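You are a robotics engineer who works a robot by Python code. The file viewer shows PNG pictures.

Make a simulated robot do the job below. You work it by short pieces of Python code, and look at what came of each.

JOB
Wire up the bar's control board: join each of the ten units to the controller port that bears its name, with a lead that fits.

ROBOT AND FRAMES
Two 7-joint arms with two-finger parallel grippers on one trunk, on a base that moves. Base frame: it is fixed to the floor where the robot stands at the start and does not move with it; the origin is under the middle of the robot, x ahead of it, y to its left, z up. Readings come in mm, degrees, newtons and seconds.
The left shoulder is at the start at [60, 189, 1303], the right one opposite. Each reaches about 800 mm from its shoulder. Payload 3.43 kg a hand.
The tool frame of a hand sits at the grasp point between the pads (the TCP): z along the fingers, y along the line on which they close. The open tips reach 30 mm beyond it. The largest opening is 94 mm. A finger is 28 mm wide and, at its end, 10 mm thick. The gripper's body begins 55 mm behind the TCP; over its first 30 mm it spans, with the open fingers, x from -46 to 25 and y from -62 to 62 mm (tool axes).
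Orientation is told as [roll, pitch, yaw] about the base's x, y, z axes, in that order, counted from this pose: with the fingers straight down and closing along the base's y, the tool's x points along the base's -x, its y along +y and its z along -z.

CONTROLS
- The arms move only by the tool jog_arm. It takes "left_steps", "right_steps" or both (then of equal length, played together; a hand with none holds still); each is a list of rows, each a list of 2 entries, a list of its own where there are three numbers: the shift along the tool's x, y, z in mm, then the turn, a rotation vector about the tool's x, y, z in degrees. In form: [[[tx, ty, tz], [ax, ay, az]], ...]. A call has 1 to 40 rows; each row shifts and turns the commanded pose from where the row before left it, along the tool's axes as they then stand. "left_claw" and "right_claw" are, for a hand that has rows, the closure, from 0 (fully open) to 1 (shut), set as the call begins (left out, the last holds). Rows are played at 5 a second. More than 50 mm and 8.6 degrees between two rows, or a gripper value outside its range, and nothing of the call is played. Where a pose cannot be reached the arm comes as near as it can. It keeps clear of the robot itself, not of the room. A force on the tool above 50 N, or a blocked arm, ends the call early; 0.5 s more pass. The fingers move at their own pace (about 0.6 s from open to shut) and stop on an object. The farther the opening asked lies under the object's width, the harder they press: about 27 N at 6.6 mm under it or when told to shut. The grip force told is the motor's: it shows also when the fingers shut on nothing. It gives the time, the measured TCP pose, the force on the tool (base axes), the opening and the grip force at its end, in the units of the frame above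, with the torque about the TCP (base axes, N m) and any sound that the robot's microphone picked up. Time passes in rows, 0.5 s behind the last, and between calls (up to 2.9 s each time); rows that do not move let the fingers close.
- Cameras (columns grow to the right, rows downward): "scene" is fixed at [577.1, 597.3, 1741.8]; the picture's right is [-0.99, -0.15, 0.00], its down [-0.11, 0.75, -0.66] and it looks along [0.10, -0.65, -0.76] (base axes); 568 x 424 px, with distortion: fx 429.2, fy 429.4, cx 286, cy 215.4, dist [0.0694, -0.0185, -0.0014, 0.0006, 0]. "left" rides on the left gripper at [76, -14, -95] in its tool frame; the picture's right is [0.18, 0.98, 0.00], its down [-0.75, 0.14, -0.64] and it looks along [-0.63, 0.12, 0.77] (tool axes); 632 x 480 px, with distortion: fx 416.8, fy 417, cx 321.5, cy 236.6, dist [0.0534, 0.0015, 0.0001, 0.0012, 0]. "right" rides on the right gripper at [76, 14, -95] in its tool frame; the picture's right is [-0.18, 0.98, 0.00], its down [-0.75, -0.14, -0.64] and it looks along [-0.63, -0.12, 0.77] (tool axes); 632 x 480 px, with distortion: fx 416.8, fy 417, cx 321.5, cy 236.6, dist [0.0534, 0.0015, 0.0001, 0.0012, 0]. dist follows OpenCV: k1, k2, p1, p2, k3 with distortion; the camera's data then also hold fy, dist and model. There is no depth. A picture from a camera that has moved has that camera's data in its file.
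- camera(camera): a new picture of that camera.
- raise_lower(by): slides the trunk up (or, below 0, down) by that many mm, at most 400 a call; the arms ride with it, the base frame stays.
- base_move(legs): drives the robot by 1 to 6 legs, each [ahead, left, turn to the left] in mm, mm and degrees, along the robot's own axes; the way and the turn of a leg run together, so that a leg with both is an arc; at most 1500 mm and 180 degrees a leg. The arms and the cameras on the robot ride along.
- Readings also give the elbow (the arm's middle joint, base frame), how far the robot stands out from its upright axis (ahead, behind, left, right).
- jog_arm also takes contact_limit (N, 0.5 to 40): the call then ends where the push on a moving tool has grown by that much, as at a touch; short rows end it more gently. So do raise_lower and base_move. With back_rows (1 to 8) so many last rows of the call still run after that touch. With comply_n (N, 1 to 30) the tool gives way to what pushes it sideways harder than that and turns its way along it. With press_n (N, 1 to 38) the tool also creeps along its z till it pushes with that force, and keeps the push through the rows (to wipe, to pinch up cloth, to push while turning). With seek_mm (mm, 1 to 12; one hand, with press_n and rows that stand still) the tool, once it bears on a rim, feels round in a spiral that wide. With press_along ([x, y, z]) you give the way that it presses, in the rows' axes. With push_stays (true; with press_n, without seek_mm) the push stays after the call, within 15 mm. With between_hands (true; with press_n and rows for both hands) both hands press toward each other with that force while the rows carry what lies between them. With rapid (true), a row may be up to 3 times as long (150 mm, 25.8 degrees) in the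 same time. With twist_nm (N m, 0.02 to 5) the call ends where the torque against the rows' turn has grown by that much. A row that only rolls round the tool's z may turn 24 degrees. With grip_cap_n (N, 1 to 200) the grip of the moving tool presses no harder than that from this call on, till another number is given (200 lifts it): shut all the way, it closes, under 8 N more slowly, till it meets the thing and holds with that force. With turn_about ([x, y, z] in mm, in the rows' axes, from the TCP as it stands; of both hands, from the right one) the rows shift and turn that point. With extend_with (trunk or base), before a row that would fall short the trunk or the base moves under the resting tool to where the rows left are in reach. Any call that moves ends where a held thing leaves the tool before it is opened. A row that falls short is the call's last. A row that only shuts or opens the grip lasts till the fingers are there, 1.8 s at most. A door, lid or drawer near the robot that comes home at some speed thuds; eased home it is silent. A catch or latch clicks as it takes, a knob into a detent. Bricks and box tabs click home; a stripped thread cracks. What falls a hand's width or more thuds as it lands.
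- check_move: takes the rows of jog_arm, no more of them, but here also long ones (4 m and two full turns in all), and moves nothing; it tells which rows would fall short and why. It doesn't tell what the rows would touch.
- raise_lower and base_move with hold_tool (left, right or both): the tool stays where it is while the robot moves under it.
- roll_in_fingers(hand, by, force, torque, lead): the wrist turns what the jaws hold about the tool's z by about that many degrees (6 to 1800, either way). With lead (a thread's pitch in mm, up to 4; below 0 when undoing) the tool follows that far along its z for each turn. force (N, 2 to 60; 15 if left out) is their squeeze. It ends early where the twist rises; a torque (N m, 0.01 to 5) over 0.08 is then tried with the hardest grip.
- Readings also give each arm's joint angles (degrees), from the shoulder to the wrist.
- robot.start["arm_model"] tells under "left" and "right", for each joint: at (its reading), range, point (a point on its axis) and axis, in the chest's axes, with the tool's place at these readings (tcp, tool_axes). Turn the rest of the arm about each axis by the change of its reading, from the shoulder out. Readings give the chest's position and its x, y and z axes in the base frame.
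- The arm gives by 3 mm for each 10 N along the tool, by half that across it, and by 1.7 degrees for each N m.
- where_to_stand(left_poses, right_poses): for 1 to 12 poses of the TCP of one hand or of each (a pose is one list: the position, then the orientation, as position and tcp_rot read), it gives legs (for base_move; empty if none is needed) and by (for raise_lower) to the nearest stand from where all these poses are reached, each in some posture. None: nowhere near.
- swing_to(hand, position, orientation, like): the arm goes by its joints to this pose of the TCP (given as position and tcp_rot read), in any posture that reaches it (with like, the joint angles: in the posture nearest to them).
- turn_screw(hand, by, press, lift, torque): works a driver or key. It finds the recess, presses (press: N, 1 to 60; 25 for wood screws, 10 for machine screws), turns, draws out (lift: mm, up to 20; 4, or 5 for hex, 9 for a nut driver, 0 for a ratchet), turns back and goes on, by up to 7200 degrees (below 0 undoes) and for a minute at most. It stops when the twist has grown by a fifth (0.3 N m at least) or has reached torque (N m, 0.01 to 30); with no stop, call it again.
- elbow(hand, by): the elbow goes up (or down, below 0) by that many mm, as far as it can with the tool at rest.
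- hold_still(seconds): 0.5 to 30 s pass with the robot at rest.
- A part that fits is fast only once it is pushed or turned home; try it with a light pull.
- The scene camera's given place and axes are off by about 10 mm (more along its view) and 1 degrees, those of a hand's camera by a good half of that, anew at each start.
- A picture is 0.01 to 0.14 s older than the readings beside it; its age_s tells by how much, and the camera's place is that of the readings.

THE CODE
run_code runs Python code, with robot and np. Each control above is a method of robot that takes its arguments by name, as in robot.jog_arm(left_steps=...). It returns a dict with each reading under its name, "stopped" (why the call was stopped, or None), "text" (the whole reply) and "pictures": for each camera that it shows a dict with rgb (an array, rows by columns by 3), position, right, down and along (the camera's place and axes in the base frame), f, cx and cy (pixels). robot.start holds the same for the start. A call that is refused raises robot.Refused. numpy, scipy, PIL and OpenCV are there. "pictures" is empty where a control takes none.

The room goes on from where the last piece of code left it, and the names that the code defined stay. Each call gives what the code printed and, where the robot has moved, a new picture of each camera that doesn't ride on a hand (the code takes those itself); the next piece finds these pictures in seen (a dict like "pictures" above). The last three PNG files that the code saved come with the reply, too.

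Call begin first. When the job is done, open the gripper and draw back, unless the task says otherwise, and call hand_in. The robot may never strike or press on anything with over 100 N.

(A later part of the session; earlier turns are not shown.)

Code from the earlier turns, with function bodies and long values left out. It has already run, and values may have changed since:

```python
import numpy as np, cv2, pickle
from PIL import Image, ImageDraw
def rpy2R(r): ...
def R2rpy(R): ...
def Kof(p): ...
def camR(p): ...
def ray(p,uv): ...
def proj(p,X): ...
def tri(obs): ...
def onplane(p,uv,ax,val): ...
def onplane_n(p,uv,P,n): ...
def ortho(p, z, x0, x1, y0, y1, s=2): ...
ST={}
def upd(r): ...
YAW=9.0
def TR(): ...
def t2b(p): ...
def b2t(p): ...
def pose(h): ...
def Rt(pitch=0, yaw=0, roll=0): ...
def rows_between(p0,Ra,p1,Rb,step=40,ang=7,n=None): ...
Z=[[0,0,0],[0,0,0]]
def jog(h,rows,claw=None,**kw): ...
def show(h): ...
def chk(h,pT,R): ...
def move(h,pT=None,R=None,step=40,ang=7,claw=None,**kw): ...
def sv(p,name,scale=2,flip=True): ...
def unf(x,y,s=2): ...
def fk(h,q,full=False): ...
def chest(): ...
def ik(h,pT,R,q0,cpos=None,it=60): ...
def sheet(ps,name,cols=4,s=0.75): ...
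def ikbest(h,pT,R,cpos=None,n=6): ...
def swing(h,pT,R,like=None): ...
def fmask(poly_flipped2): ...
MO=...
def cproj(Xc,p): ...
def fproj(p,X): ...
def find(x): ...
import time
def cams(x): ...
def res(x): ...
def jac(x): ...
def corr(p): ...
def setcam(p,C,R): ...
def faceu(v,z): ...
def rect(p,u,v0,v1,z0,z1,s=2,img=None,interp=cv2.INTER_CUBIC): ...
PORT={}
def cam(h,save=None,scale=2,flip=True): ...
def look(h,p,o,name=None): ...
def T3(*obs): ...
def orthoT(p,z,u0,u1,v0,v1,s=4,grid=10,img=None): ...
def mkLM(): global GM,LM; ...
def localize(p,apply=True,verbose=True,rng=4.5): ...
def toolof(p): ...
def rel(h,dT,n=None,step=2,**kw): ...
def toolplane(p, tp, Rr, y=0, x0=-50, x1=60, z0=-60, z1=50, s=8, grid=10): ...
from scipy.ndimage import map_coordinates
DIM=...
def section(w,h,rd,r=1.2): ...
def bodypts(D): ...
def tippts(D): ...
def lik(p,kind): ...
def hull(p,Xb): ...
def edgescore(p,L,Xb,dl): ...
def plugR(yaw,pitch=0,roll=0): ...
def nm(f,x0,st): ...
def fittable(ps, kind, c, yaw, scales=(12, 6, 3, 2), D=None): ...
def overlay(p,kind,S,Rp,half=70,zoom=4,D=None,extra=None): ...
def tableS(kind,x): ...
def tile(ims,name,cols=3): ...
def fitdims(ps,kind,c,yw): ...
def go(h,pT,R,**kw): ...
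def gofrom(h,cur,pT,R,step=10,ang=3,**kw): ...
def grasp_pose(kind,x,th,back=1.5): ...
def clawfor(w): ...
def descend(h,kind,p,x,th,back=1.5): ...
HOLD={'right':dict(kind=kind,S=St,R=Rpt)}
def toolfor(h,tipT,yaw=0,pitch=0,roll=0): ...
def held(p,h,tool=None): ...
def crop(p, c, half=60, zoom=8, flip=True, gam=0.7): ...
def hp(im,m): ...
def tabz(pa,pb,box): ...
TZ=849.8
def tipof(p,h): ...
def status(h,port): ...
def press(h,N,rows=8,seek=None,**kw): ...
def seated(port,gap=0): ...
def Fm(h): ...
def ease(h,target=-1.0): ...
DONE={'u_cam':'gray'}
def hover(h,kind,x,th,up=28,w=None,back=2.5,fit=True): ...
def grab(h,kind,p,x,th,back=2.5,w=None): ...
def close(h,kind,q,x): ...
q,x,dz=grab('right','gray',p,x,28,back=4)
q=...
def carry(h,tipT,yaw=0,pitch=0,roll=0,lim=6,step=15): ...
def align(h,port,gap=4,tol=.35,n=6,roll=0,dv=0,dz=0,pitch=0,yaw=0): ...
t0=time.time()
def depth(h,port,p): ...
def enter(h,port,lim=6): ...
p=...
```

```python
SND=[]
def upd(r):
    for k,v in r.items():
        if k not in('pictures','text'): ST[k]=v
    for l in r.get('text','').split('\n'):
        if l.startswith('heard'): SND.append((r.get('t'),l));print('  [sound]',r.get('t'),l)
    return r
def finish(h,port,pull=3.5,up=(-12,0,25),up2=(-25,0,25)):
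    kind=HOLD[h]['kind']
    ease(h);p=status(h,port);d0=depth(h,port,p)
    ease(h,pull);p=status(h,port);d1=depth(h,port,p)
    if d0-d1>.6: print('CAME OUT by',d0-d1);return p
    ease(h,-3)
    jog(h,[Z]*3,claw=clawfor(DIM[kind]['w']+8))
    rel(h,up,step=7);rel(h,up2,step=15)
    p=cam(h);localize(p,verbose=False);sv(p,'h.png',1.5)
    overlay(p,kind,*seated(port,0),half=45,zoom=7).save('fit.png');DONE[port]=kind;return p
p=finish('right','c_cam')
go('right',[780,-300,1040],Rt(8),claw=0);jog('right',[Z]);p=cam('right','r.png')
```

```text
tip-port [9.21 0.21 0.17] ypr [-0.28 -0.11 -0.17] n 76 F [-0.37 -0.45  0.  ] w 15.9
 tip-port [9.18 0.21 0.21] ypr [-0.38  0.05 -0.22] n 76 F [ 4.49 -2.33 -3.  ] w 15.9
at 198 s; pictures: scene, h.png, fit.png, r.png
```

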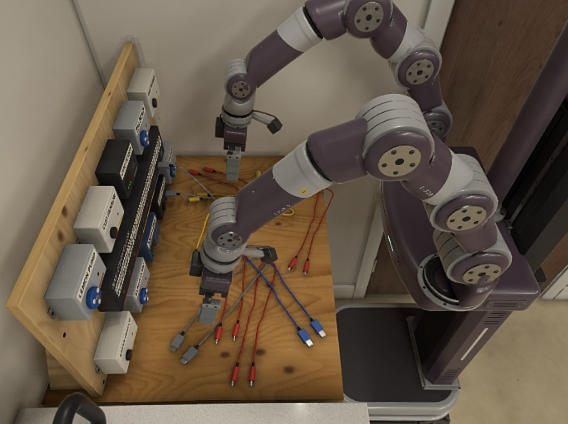

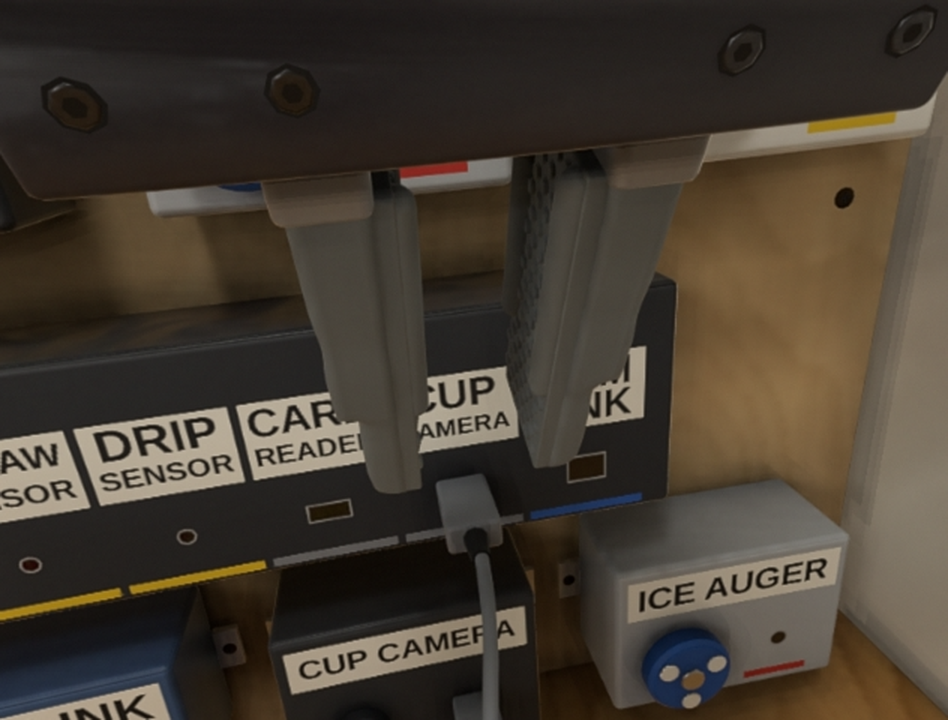

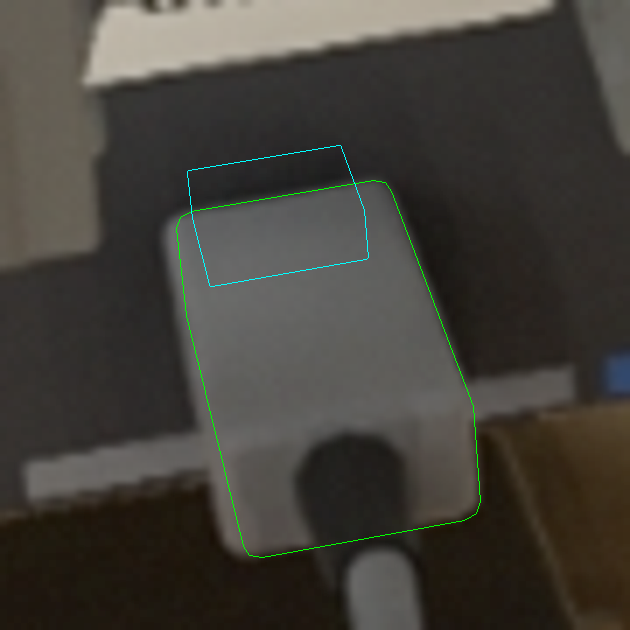

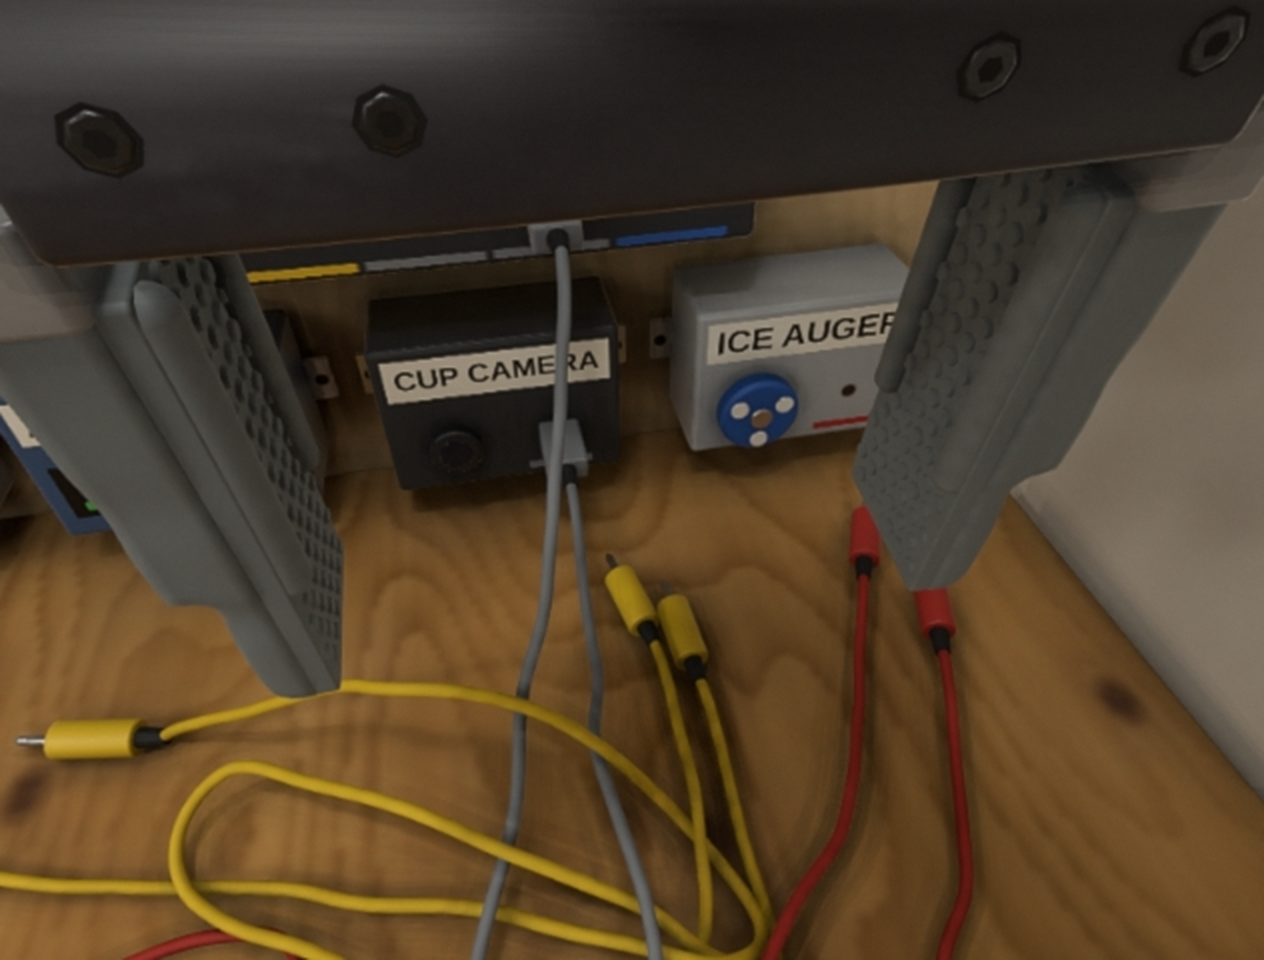

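```python
pA=p
go('left',[600,60,1060],Rt(5))
go('right',[660,-310,1000],Rt(-5));jog('right',[Z]);pB=cam('right','r.png')
def mosaic(ps,name,u0=540,u1=990,v0=-520,v1=220,s=2.2,z=855):
    out=None
    for p_ in ps:
        im=orthoT(p_,z,u0,u1,v0,v1,s,0)
        m=orthoT(p_,z,u0,u1,v0,v1,s,0,img=MO[p_['name']] if p_['name']!='scene' else np.full(p_['rgb'].shape[:2],255,np.uint8))>250
        if out is None: out=np.zeros_like(im)
        out[m]=im[m]
    I=Image.fromarray(out);d=ImageDraw.Draw(I)
    for x_ in range(int(np.ceil(u0/20)*20),int(u1),20):
        d.line([(0,(u1-x_)*s),(10,(u1-x_)*s)],fill=(0,255,0));d.text((12,(u1-x_)*s-5),str(x_),fill=(0,255,0))
    for y in range(int(np.ceil(v0/20)*20),int(v1),20):
        d.line([((v1-y)*s,0),((v1-y)*s,10)],fill=(0,255,0));d.text(((v1-y)*s-8,12),str(y),fill=(0,255,0))
    I.save(name)
sc=cam('scene');mosaic([sc,pA,pB],'o.png')
```

```text
at 202 s; pictures: scene, r.png, o.png
```

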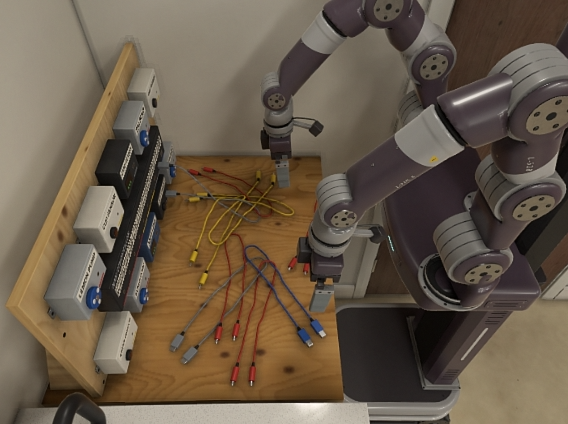

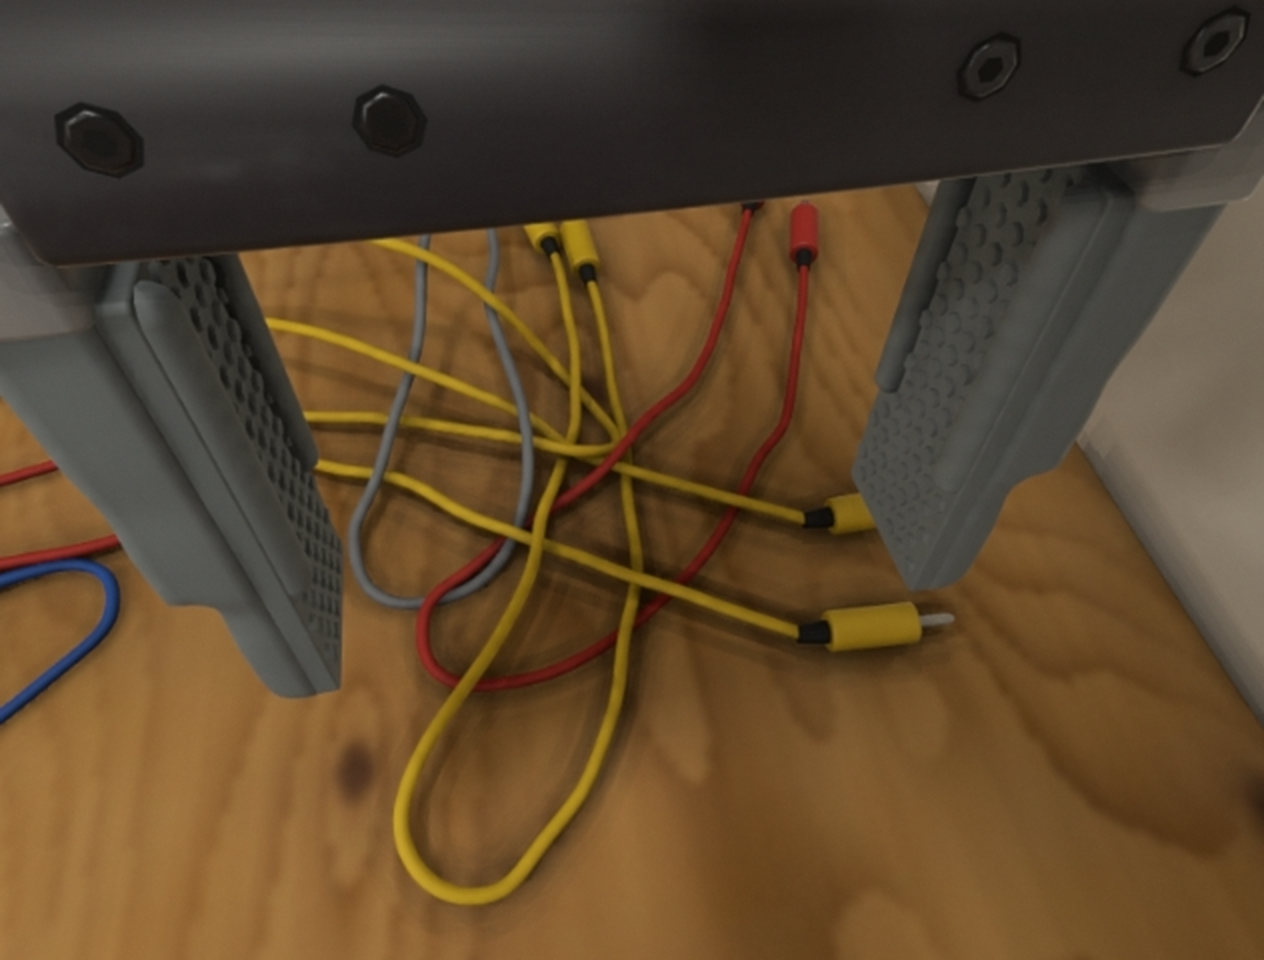

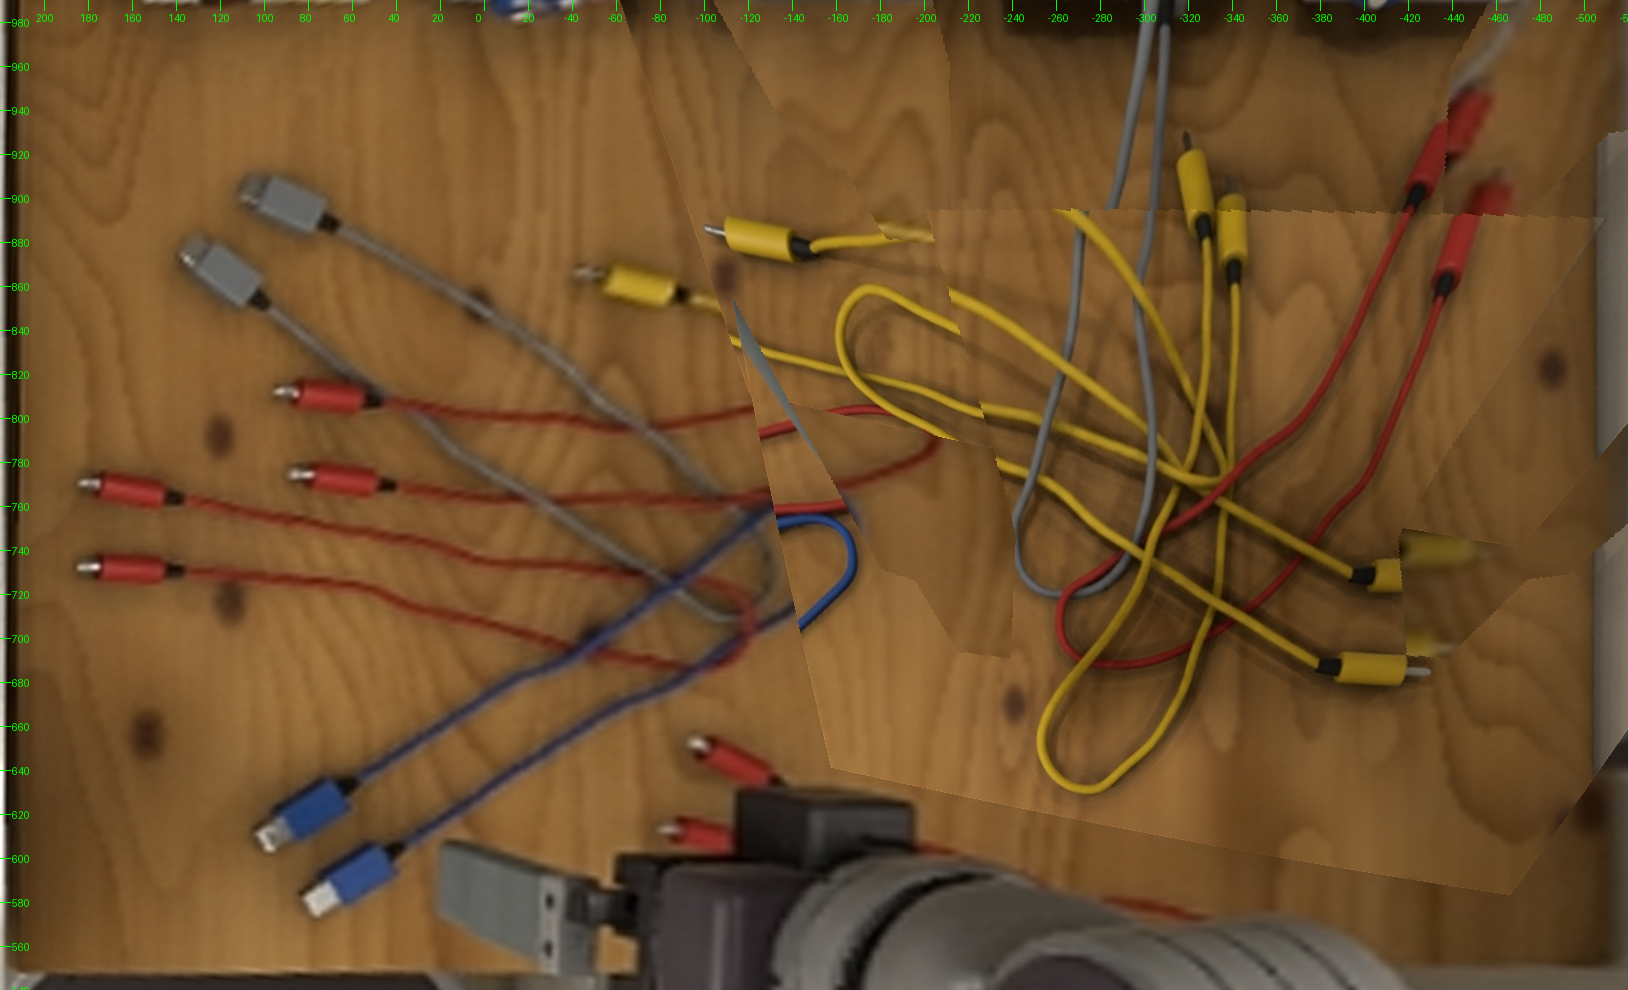

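```python
x,s=fittable([pA],'red',(917,-430),-28);print(x,s)
go('right',[850,-390,980],Rt(24,-20),claw=clawfor(35))
p,x=hover('right','red',x,24);show('right')
```

```text
[ 915.72 -429.98  -25.07] 0.539218008518219
fit [ 925.53 -434.16  -25.46] 0.31
right T [ 899.75 -422.05  910.7 ] rpyT [  0.4 -24.2 -25.1] F [-1.35 -0.19 -0.3 ] w 35.0 g 0.1 j [5.7, 48.0, 17.0, 70.0, -19.1, 22.9, 35.2] t 204.8
at 205 s; pictures: scene, h.png, fit.png
```

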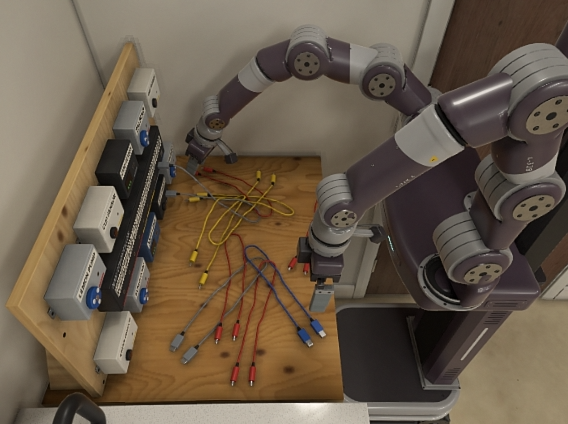

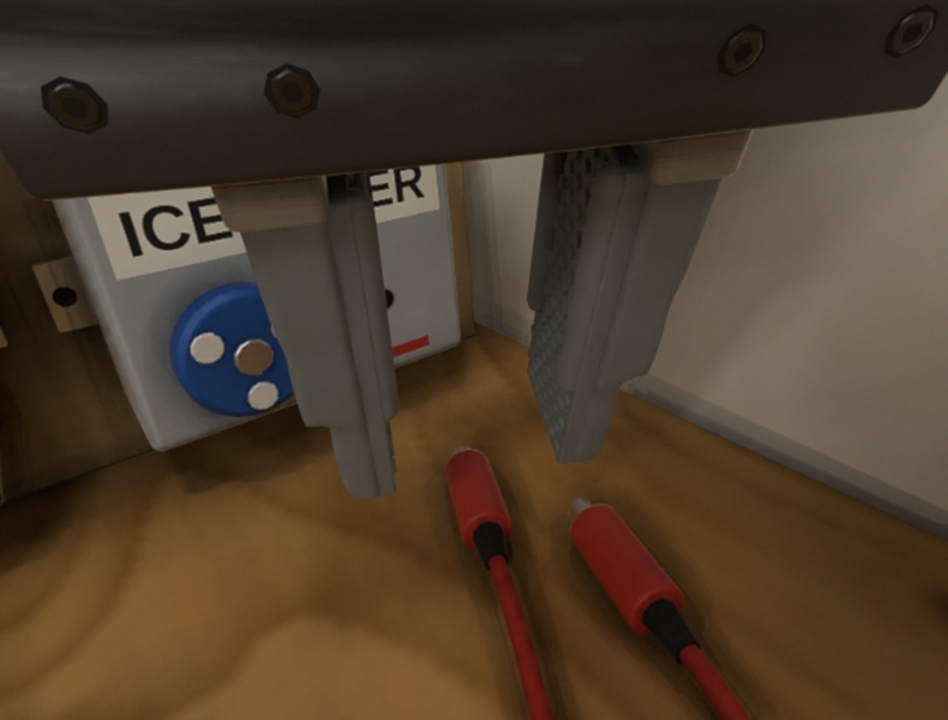

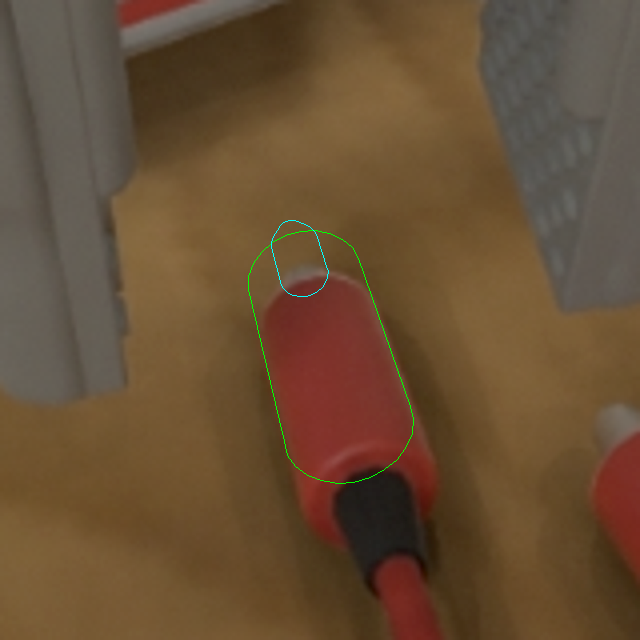

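```python
RELF=np.vstack([np.c_[np.full(24,a_),section(d_,d_,True)] for a_,d_ in((0,7.4),(-10,5.2))])
def samples(H,n):
    E=np.roll(H,-1,0)-H;ln=np.linalg.norm(E,axis=1)+1e-9;cs=np.r_[0,np.cumsum(ln)]
    t=np.linspace(0,cs[-1],n,endpoint=False);i=np.searchsorted(cs,t,'right')-1
    Q=H[i]+E[i]*((t-cs[i])/ln[i])[:,None];N=np.c_[E[i,1],-E[i,0]]/ln[i][:,None]
    N*=np.sign(((Q-H.mean(0))*N).sum(1))[:,None];return Q,N,cs[-1]/n
def inside(H,Q):
    E=np.roll(H,-1,0)-H;N=np.c_[E[:,1],-E[:,0]]/(np.linalg.norm(E,axis=1)[:,None]+1e-9);N*=np.sign(((H-H.mean(0))*N).sum(1))[:,None]
    return np.clip(.5-((Q[:,None]-H[None])*N[None]).sum(2).max(1)/2,0,1)
_BP={}
def plugscore(p,kind,S,Rp,dl,D=None):
    if D is None:
        D=DIM[kind];key=(kind,D['L'],D['w'],D['h'])
        if key not in _BP: _BP[key]=bodypts(D)
        B=_BP[key]
    else: B=bodypts(D)
    L=lik(p,kind);H=hull(p,B@Rp.T+S);Q,N,w=samples(H,160)
    def g(Q,N): return sum(map_coordinates(L,(Q-N*dl*k).T[::-1],order=1)-map_coordinates(L,(Q+N*dl*k).T[::-1],order=1) for k in(.35,.7,1))/3
    if (S-Rp[:,0]*D['L']-p['position'])@Rp[:,0]<=0: return g(Q,N).mean()
    H2=hull(p,(RELF-[D['L'],0,0])@Rp.T+S);Q2,N2,w2=samples(H2,80)
    a_=(1-inside(H2,Q))*w;b_=inside(H,Q2)*w2
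    return ((g(Q,N)*a_).sum()-(g(Q2,N2)*b_).sum())/(a_.sum()+b_.sum())
def fittable(ps,kind,c,yaw,scales=(12,6,3,2)):
    best=None
    for sc_ in ([scales] if len(scales)<4 else [scales,scales[1:],(20,)+tuple(scales)]):
        x=np.r_[c,yaw]
        for dl in sc_:
            s=nm(lambda x:-np.mean([plugscore(p,kind,*tableS(kind,x),dl) for p in ps]),x,[dl/3,dl/3,dl]);x=s.x
        if best is None or -s.fun>best[1]: best=(x,-s.fun)
    return best
x,s=fittable([p],'red',(916,-430),-25);print(x,s)
def fitd(p,kind,x):
    D=dict(DIM[kind])
    def f(y):
        D.update(L=y[3],w=y[4],h=y[4] if D['rd'] else y[5]);Rp=plugR(y[2])
        return -plugscore(p,kind,t2b([y[0],y[1],TZ+D['h']/2])+Rp[:,0]*D['L']/2,Rp,2.5,D)
    s=nm(f,np.r_[x,D['L'],D['w'],D['h']],[1,1,1,1,.5,.5]);return s.x,-s.fun
print(fitd(p,'red',x));x2,s=fittable([p],'red',(877,-443),-20);print(x2,s,fitd(p,'red',x2))
tile([overlay(p,'red',*tableS('red',x),half=60,zoom=6),overlay(p,'red',*tableS('red',x2),half=70,zoom=5)],'fit.png')
```

```text
[ 916.67 -430.01  -24.43] 0.6714436777032855
(array([ 916.9 , -430.14,  -24.44,   28.45,   12.57,   13.35]), np.float64(0.7495496362570677))
[ 876.75 -441.33  -16.91] 0.6725315036772284 (array([ 876.86, -441.39,  -17.18,   28.45,   12.8 ,   13.3 ]), np.float64(0.76888235844082))
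at 205 s; pictures: fit.png
```

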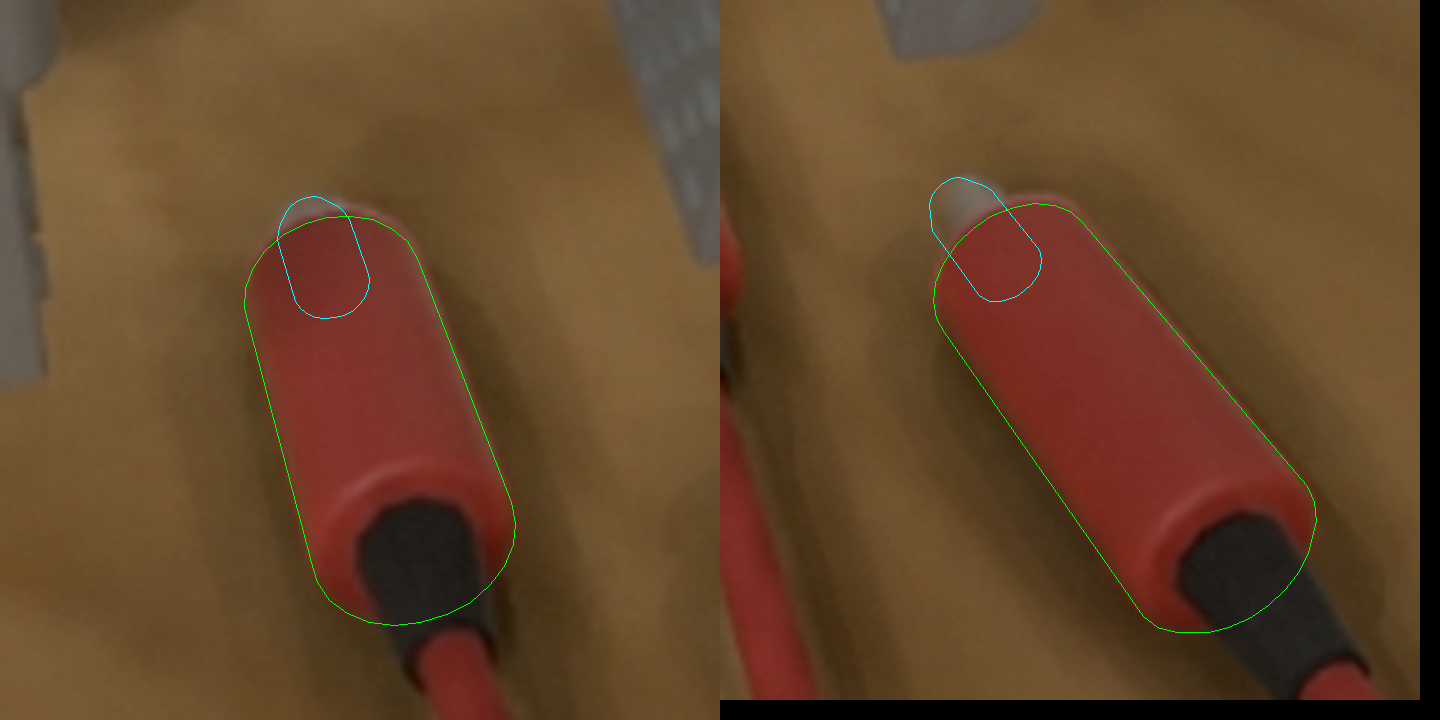

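```python
DIM['red'].update(w=13,h=13,L=28.3)
q,x,dz=grab('right','red',p,x,24,back=3,w=19.5)
if abs(dz)<2.5: q=close('right','red',q,x)
else: sv(q,'h.png',1.5)
```

```text
fit2 [ 917.28 -430.71  -24.68] 0.61
 touch True [ 903.52 -425.18  881.96] want [ 904.36 -425.68  882.9 ] read z 883.6
 at touch [ 917.54 -430.69  -23.61] 0.48 dz 0.8 S [-15.93   1.1   36.07]
 width 11.8 26.9 corner ahead of shoulder -4.2
 F [-0.21 -0.07  0.2 ] 11.8
at 212 s; pictures: scene, fit.png
```

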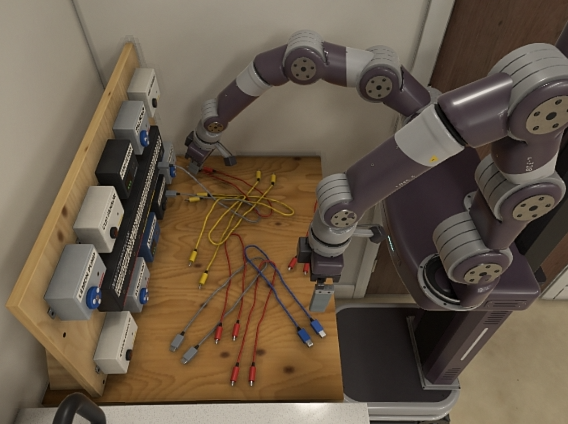

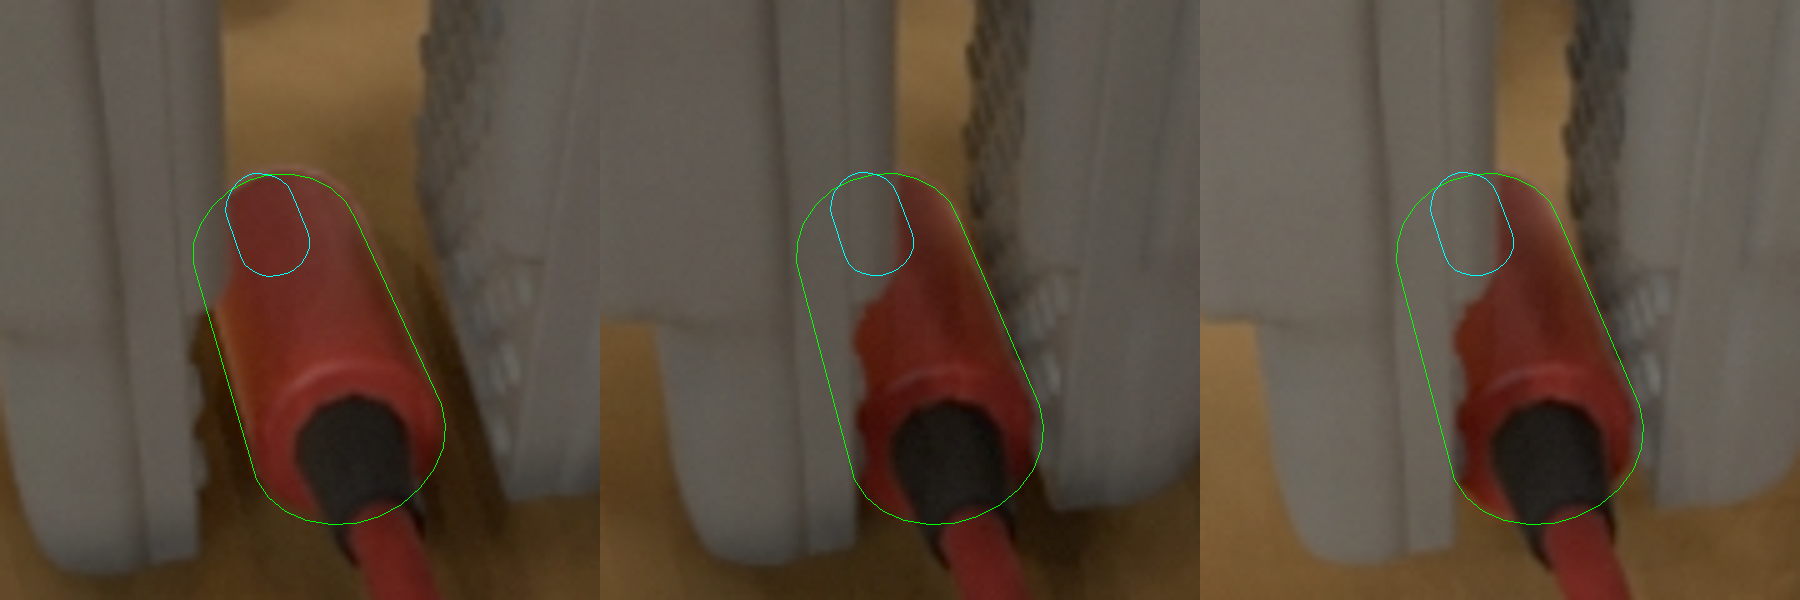

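```python
carry('right',[945,-430,890],-10);carry('right',PORT['u_ice']-[15,0,0])
p=align('right','u_ice',dz=.2);sv(p,'h.png',1.5);overlay(p,'red',*held(p,'right'),half=50,zoom=7,extra=t2b(PORT['u_ice'])).save('fit.png')
```

```text
carried F [-1.3   0.71  0.  ] w 11.8 j [8.3, 49.1, 14.2, 70.3, -1.0, 22.3, 2.5]
 carried F [-0.19  1.35 -0.8 ] w 11.8 j [11.1, 51.9, 12.6, 65.9, 10.4, 26.3, -19.9]
 tip err [-10.07   1.46  -1.51] ypr [ 0.18  0.07 -0.16] n 9
 tip err [0.46 0.12 0.58] ypr [ 0.16  0.19 -0.11] n 10
 tip err [1.47 0.43 0.42] ypr [ 0.25  0.18 -0.19] n 10
 tip err [ 0.66  0.53 -0.02] ypr [ 0.22  0.19 -0.12] n 10
 tip err [-0.62  0.25 -0.15] ypr [ 0.22  0.16 -0.08] n 10
at 218 s; pictures: scene, h.png, fit.png
```

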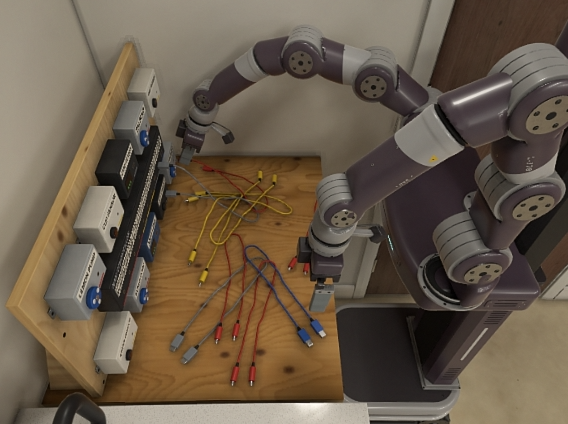

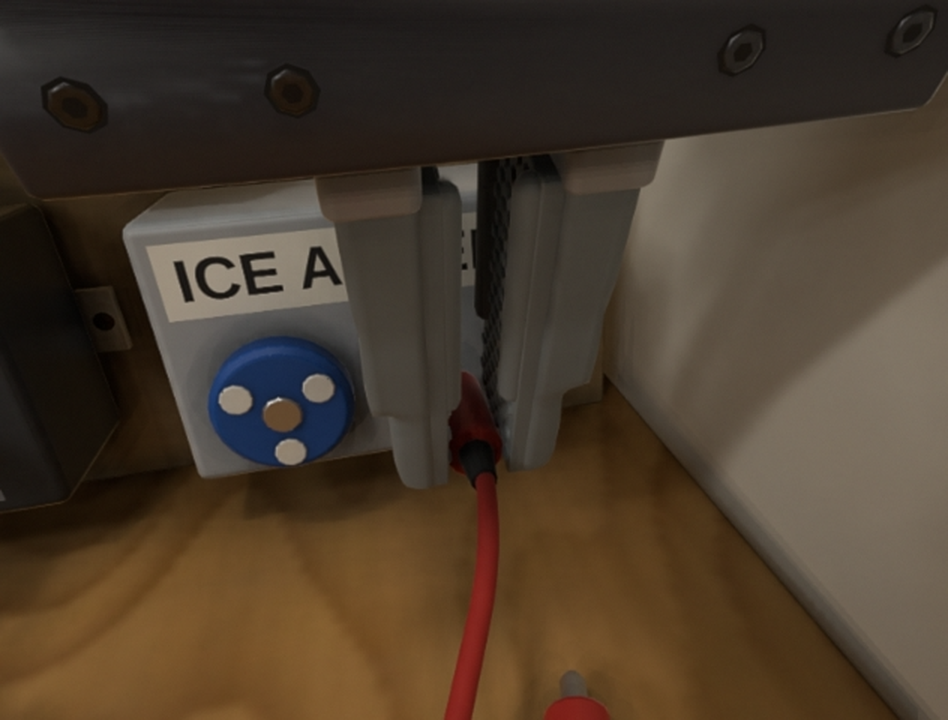

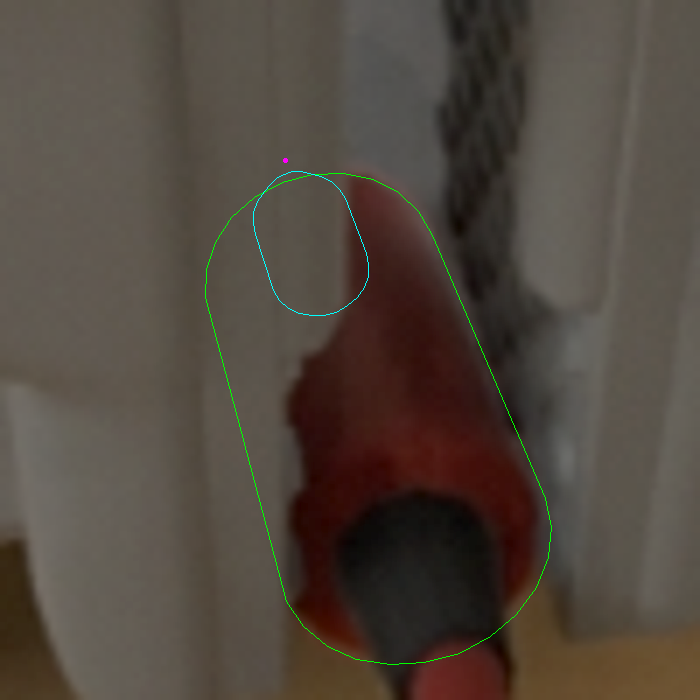

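```python
def seat(h,port,thr=1.5,N=(14,23)):
    kind=HOLD[h]['kind'];p=enter(h,port);ok=False
    if depth(h,port,p)>thr:
        for n_ in N:
            press(h,n_,9);p=status(h,port)
        print(' torque',ST[h+'_torque']);ok=depth(h,port,p)>DIM[kind]['tl']-1.2
    tile([overlay(p,kind,*held(p,h),half=50,zoom=6),overlay(p,kind,*seated(port),half=50,zoom=6)],'seat.png')
    return ok
print(seat('right','u_ice'))
```

```text
tip-port [ 3.81  0.29 -0.5 ] ypr [ 0.21 -0.21 -0.04] n 10 F [-0.79  0.13  1.1 ] w 11.8
  [sound] 223.6 heard: snap
 press 14 ['heard: snap']
 tip-port [ 8.1   0.23 -0.52] ypr [ 0.13 -0.58  0.14] n 10 F [-10.48  -0.97   1.7 ] w 11.8
 press 23 []
 tip-port [ 9.42  0.1  -0.52] ypr [ 0.09 -1.32  0.12] n 10 F [-23.25   0.24   5.  ] w 11.8
 torque [-0.1, 0.52, -0.05]
True
at 226 s; pictures: scene, seat.png
```

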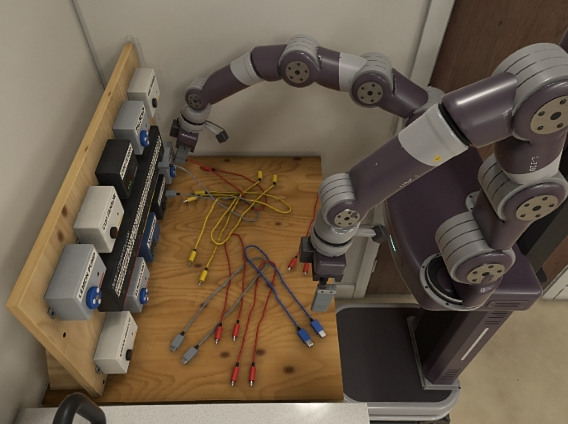

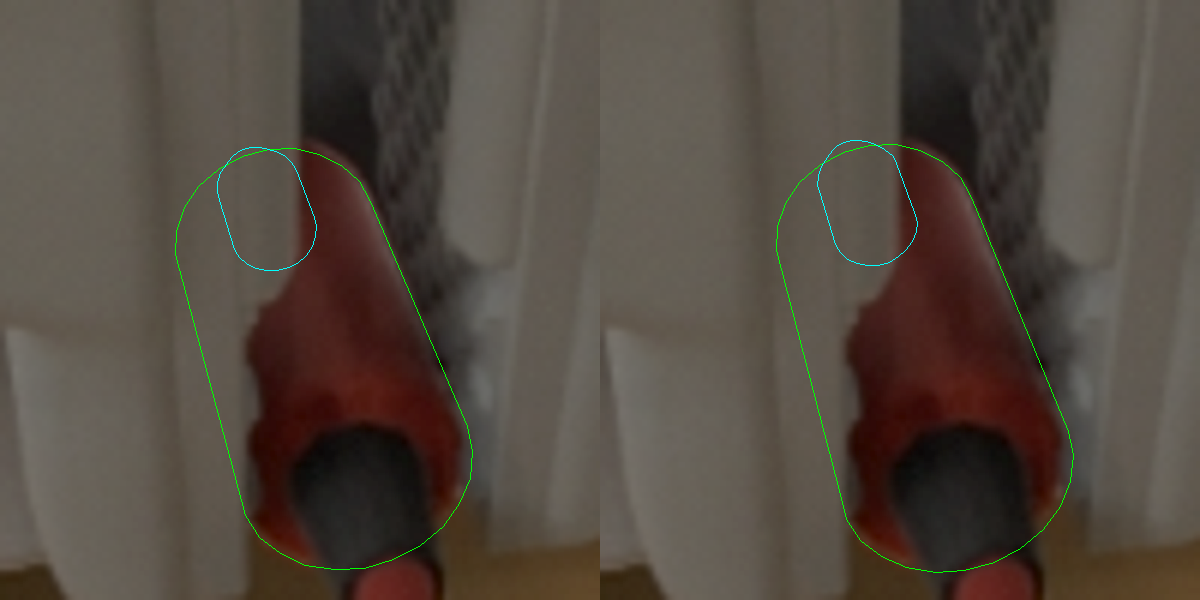

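```python
p=finish('right','u_ice')
go('right',[780,-380,1050],Rt(10));go('right',[640,-390,1060],Rt(5))
for pt,o in (([855,-85,885],(24,80)),([935,90,925],(24,0))): print(ikbest('left',pt,Rt(*o)))
go('left',[790,-60,1000],Rt(10,30),claw=0);jog('left',[Z]);p=cam('left','l.png');show('left')
```

```text
tip-port [ 9.23  0.01 -0.26] ypr [0.13 0.05 0.06] n 10 F [-0.91  1.26  0.4 ] w 11.8
 tip-port [ 9.    0.01 -0.27] ypr [0.19 0.16 0.15] n 10 F [ 2.13  0.67 -0.8 ] w 11.8
None
(array([ 5.69, 52.23, 15.92, 59.08,  4.55, 28.93, -8.95]), np.float64(26.074819724856184))
left T [ 790.03  -60.73 1000.  ] rpyT [  0.1 -10.1  29.9] F [-0.86  0.34  0.9 ] w 94.1 g 0.1 j [-15.3, 32.0, 9.1, 90.1, -10.8, 42.1, 53.2] t 242.5
at 243 s; pictures: scene, h.png, fit.png, l.png
```

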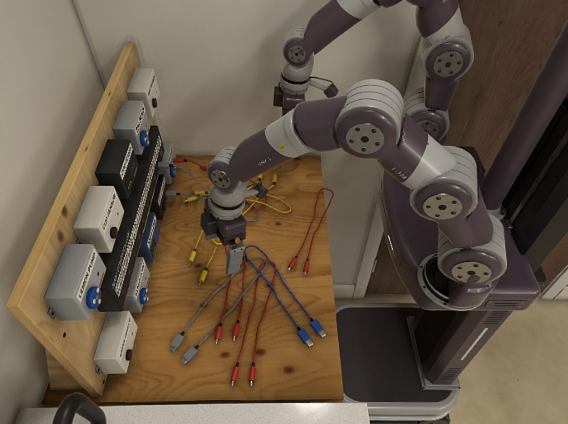

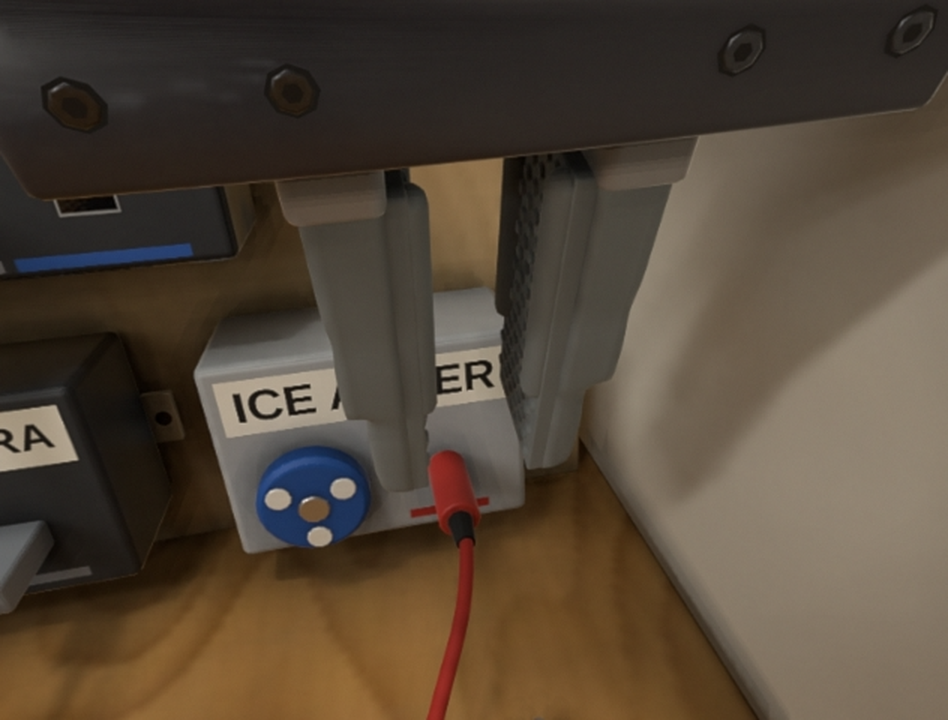

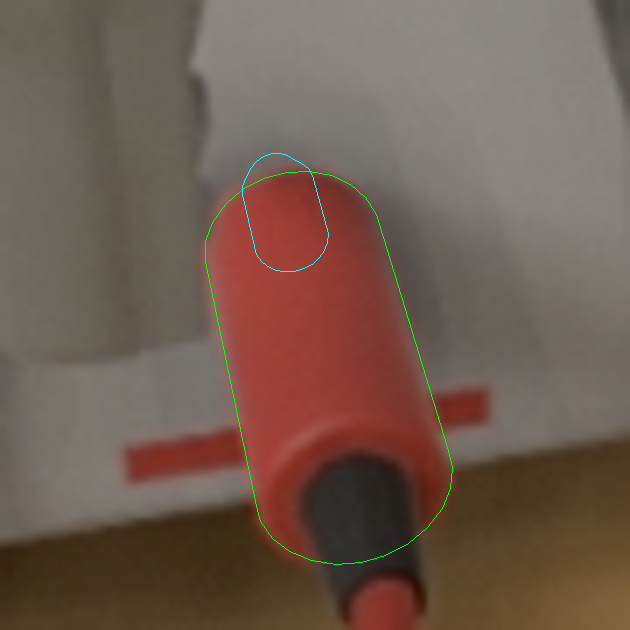

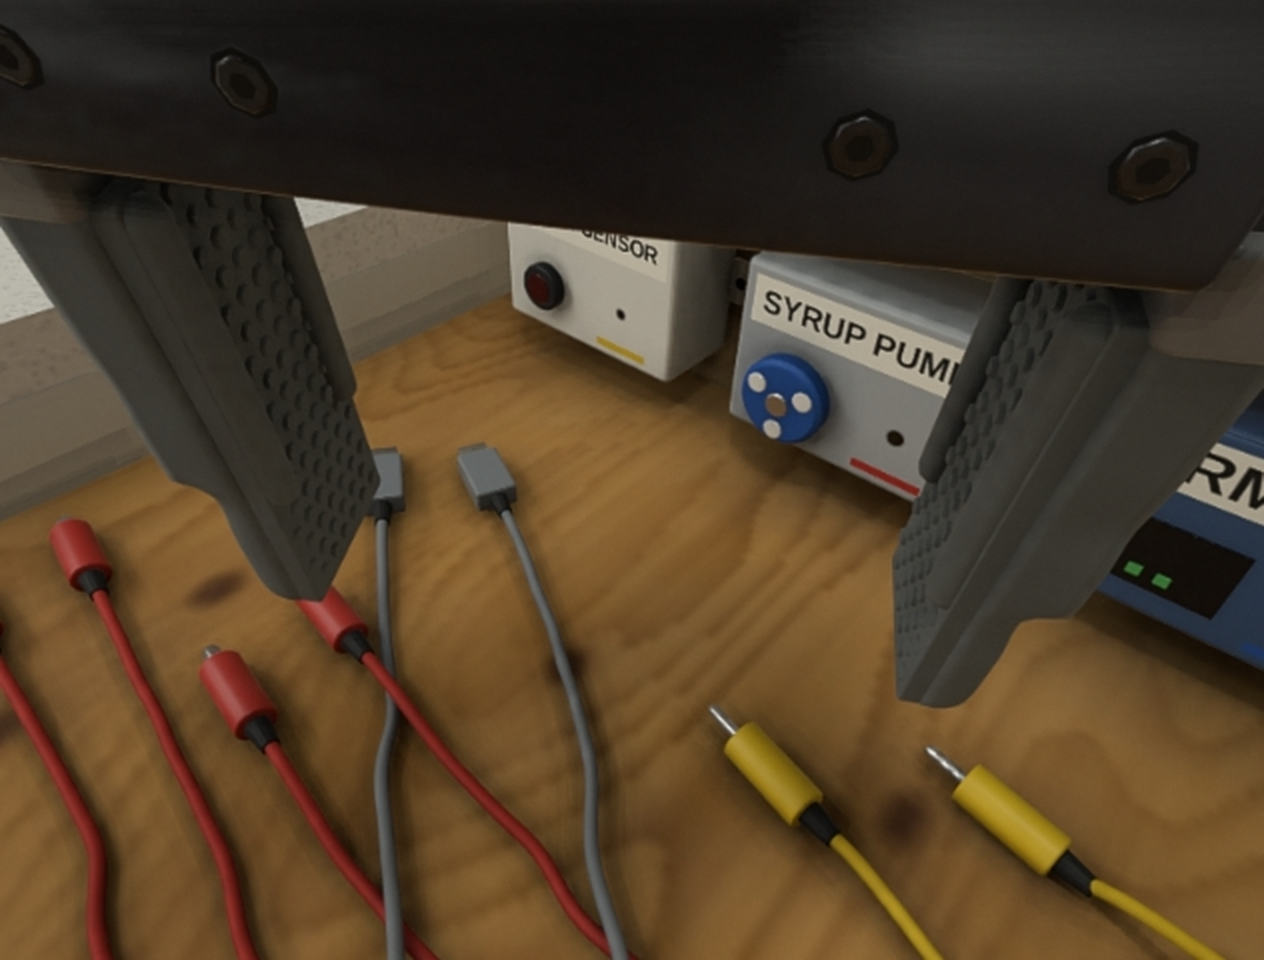

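```python
def finish(h,port,pull=3.,up=(-12,0,25),up2=(-25,0,25)):
    kind=HOLD[h]['kind']
    ease(h);p=status(h,port);d0=depth(h,port,p)
    ease(h,pull);p=status(h,port);d1=depth(h,port,p)
    if d0-d1>.8: print('CAME OUT by',d0-d1);return p
    rel(h,[4.5,0,0],step=1.5);p=status(h,port);ease(h,-2)
    jog(h,[Z]*3,claw=clawfor(DIM[kind]['w']+8))
    rel(h,up,step=7);rel(h,up2,step=15)
    p=cam(h);localize(p,verbose=False);sv(p,'h.png',1.5)
    overlay(p,kind,*seated(port,0),half=45,zoom=7).save('fit.png');DONE[port]=kind;return p
def stands(h,poses,us=(275,330),vs=(-148,),zs=(1060,1130,1200,1270,1340),top=5):
    o=[]
    for u in us:
        for v in vs:
            for z in zs:
                ms=[ikbest(h,pt,R,[u,v,z]) for pt,R in poses]
                if all(m is not None for m in ms): o.append((min(m[1] for m in ms),u,v,z,[m[0].round() for m in ms]))
    for r_ in sorted(o,key=lambda r:-r[0])[:top]: print(round(r_[0]),r_[1:4],*r_[4])
x,s=fittable([p],'yel',(855,-65),75);print(x,s,fitd(p,'yel',x))
x2,s=fittable([p],'yel',(880,-125),80);print(x2,s,fitd(p,'yel',x2))
stands('left',[grasp_pose('yel',x,24),([930,90,925],Rt(24))],vs=(-148,-200))
```

```text
[848.6  -72.89  76.6 ] 0.6048725939399279 (array([848.68, -72.75,  76.76,  28.29,  13.07,  13.15]), np.float64(0.6911100783482217))
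[ 882.08 -129.91   79.38] 0.7161944092594617 (array([ 882.09, -129.7 ,   79.4 ,   28.4 ,   13.06,   13.05]), np.float64(0.7894627138113747))
14 (330, -200, 1270) [-19.  62.  38.  48. -38.  41. 127.] [ 13.  50.  56.  33.  17.  18. -27.]
13 (330, -200, 1340) [-19.  78.  34.  35. -38.  42. 127.] [ 13.  66.  51.  24.  18.  16. -29.]
12 (330, -200, 1200) [-19.  51.  37.  59. -36.  43. 125.] [ 13.  38.  57.  41.  14.  22. -24.]
9 (330, -148, 1270) [-25.  67.  32.  45. -34.  46. 128.] [  6.  48.  57.  36.  10.  15. -15.]
8 (330, -200, 1130) [-19.  41.  33.  67. -34.  47. 121.] [ 13.  28.  55.  46.  11.  28. -21.]
at 243 s; pictures: none, as the robot has not moved
```

```python
DIM['yel'].update(L=28.3)
def trunk(z):
    d=z-chest()[0][2]
    if abs(d)>8:
        r=upd(robot.raise_lower(by=float(d)))
        if r['stopped']: print('STOPPED',r['stopped'])
def base(u,v):
    c=b2t([ST['robot x, y, heading'][0],ST['robot x, y, heading'][1],0]);hd=np.radians(ST['robot x, y, heading'][2]-YAW)
    d=np.array([u-c[0],v-c[1]]);d=np.array([[np.cos(hd),np.sin(hd)],[-np.sin(hd),np.cos(hd)]])@d
    r=upd(robot.base_move(legs=[[float(d[0]),float(d[1]),0]]));print('base',b2t(chest()[0]),ST['robot x, y, heading'],r['stopped'])
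trunk(1240);base(325,-168);show('right');show('left')
go('left',[835,-95,980],Rt(24,70),claw=clawfor(35))
p,x=hover('left','yel',x,24);show('left')
```

```text
base [ 330.33 -165.82 1236.9 ] [348.1, -113.1, 8.5] None
right T [ 700.61 -407.92 1176.2 ] rpyT [ 0.1 -4.5 -0.1] F [-0.43  0.47  0.  ] w 20.6 g 0.1 j [10.0, -1.2, 17.5, 115.9, 1.1, 43.2, -10.9] t 245.9
left T [ 848.67  -77.82 1115.3 ] rpyT [ 0.3 -9.9 30. ] F [ 0.82  0.07 -0.2 ] w 94.1 g 0.1 j [-15.3, 31.9, 9.1, 89.7, -10.7, 42.8, 53.0] t 245.9
fit [849.84 -74.3   78.11] 0.38
left T [841.14 -93.43 910.8 ] rpyT [ -0.1 -23.9  76.1] F [-0.29  0.75  0.5 ] w 34.6 g 0.2 j [-24.1, 61.2, 18.5, 67.7, -35.8, 43.0, 129.2] t 249.0
at 249 s; pictures: scene, h.png, fit.png
```

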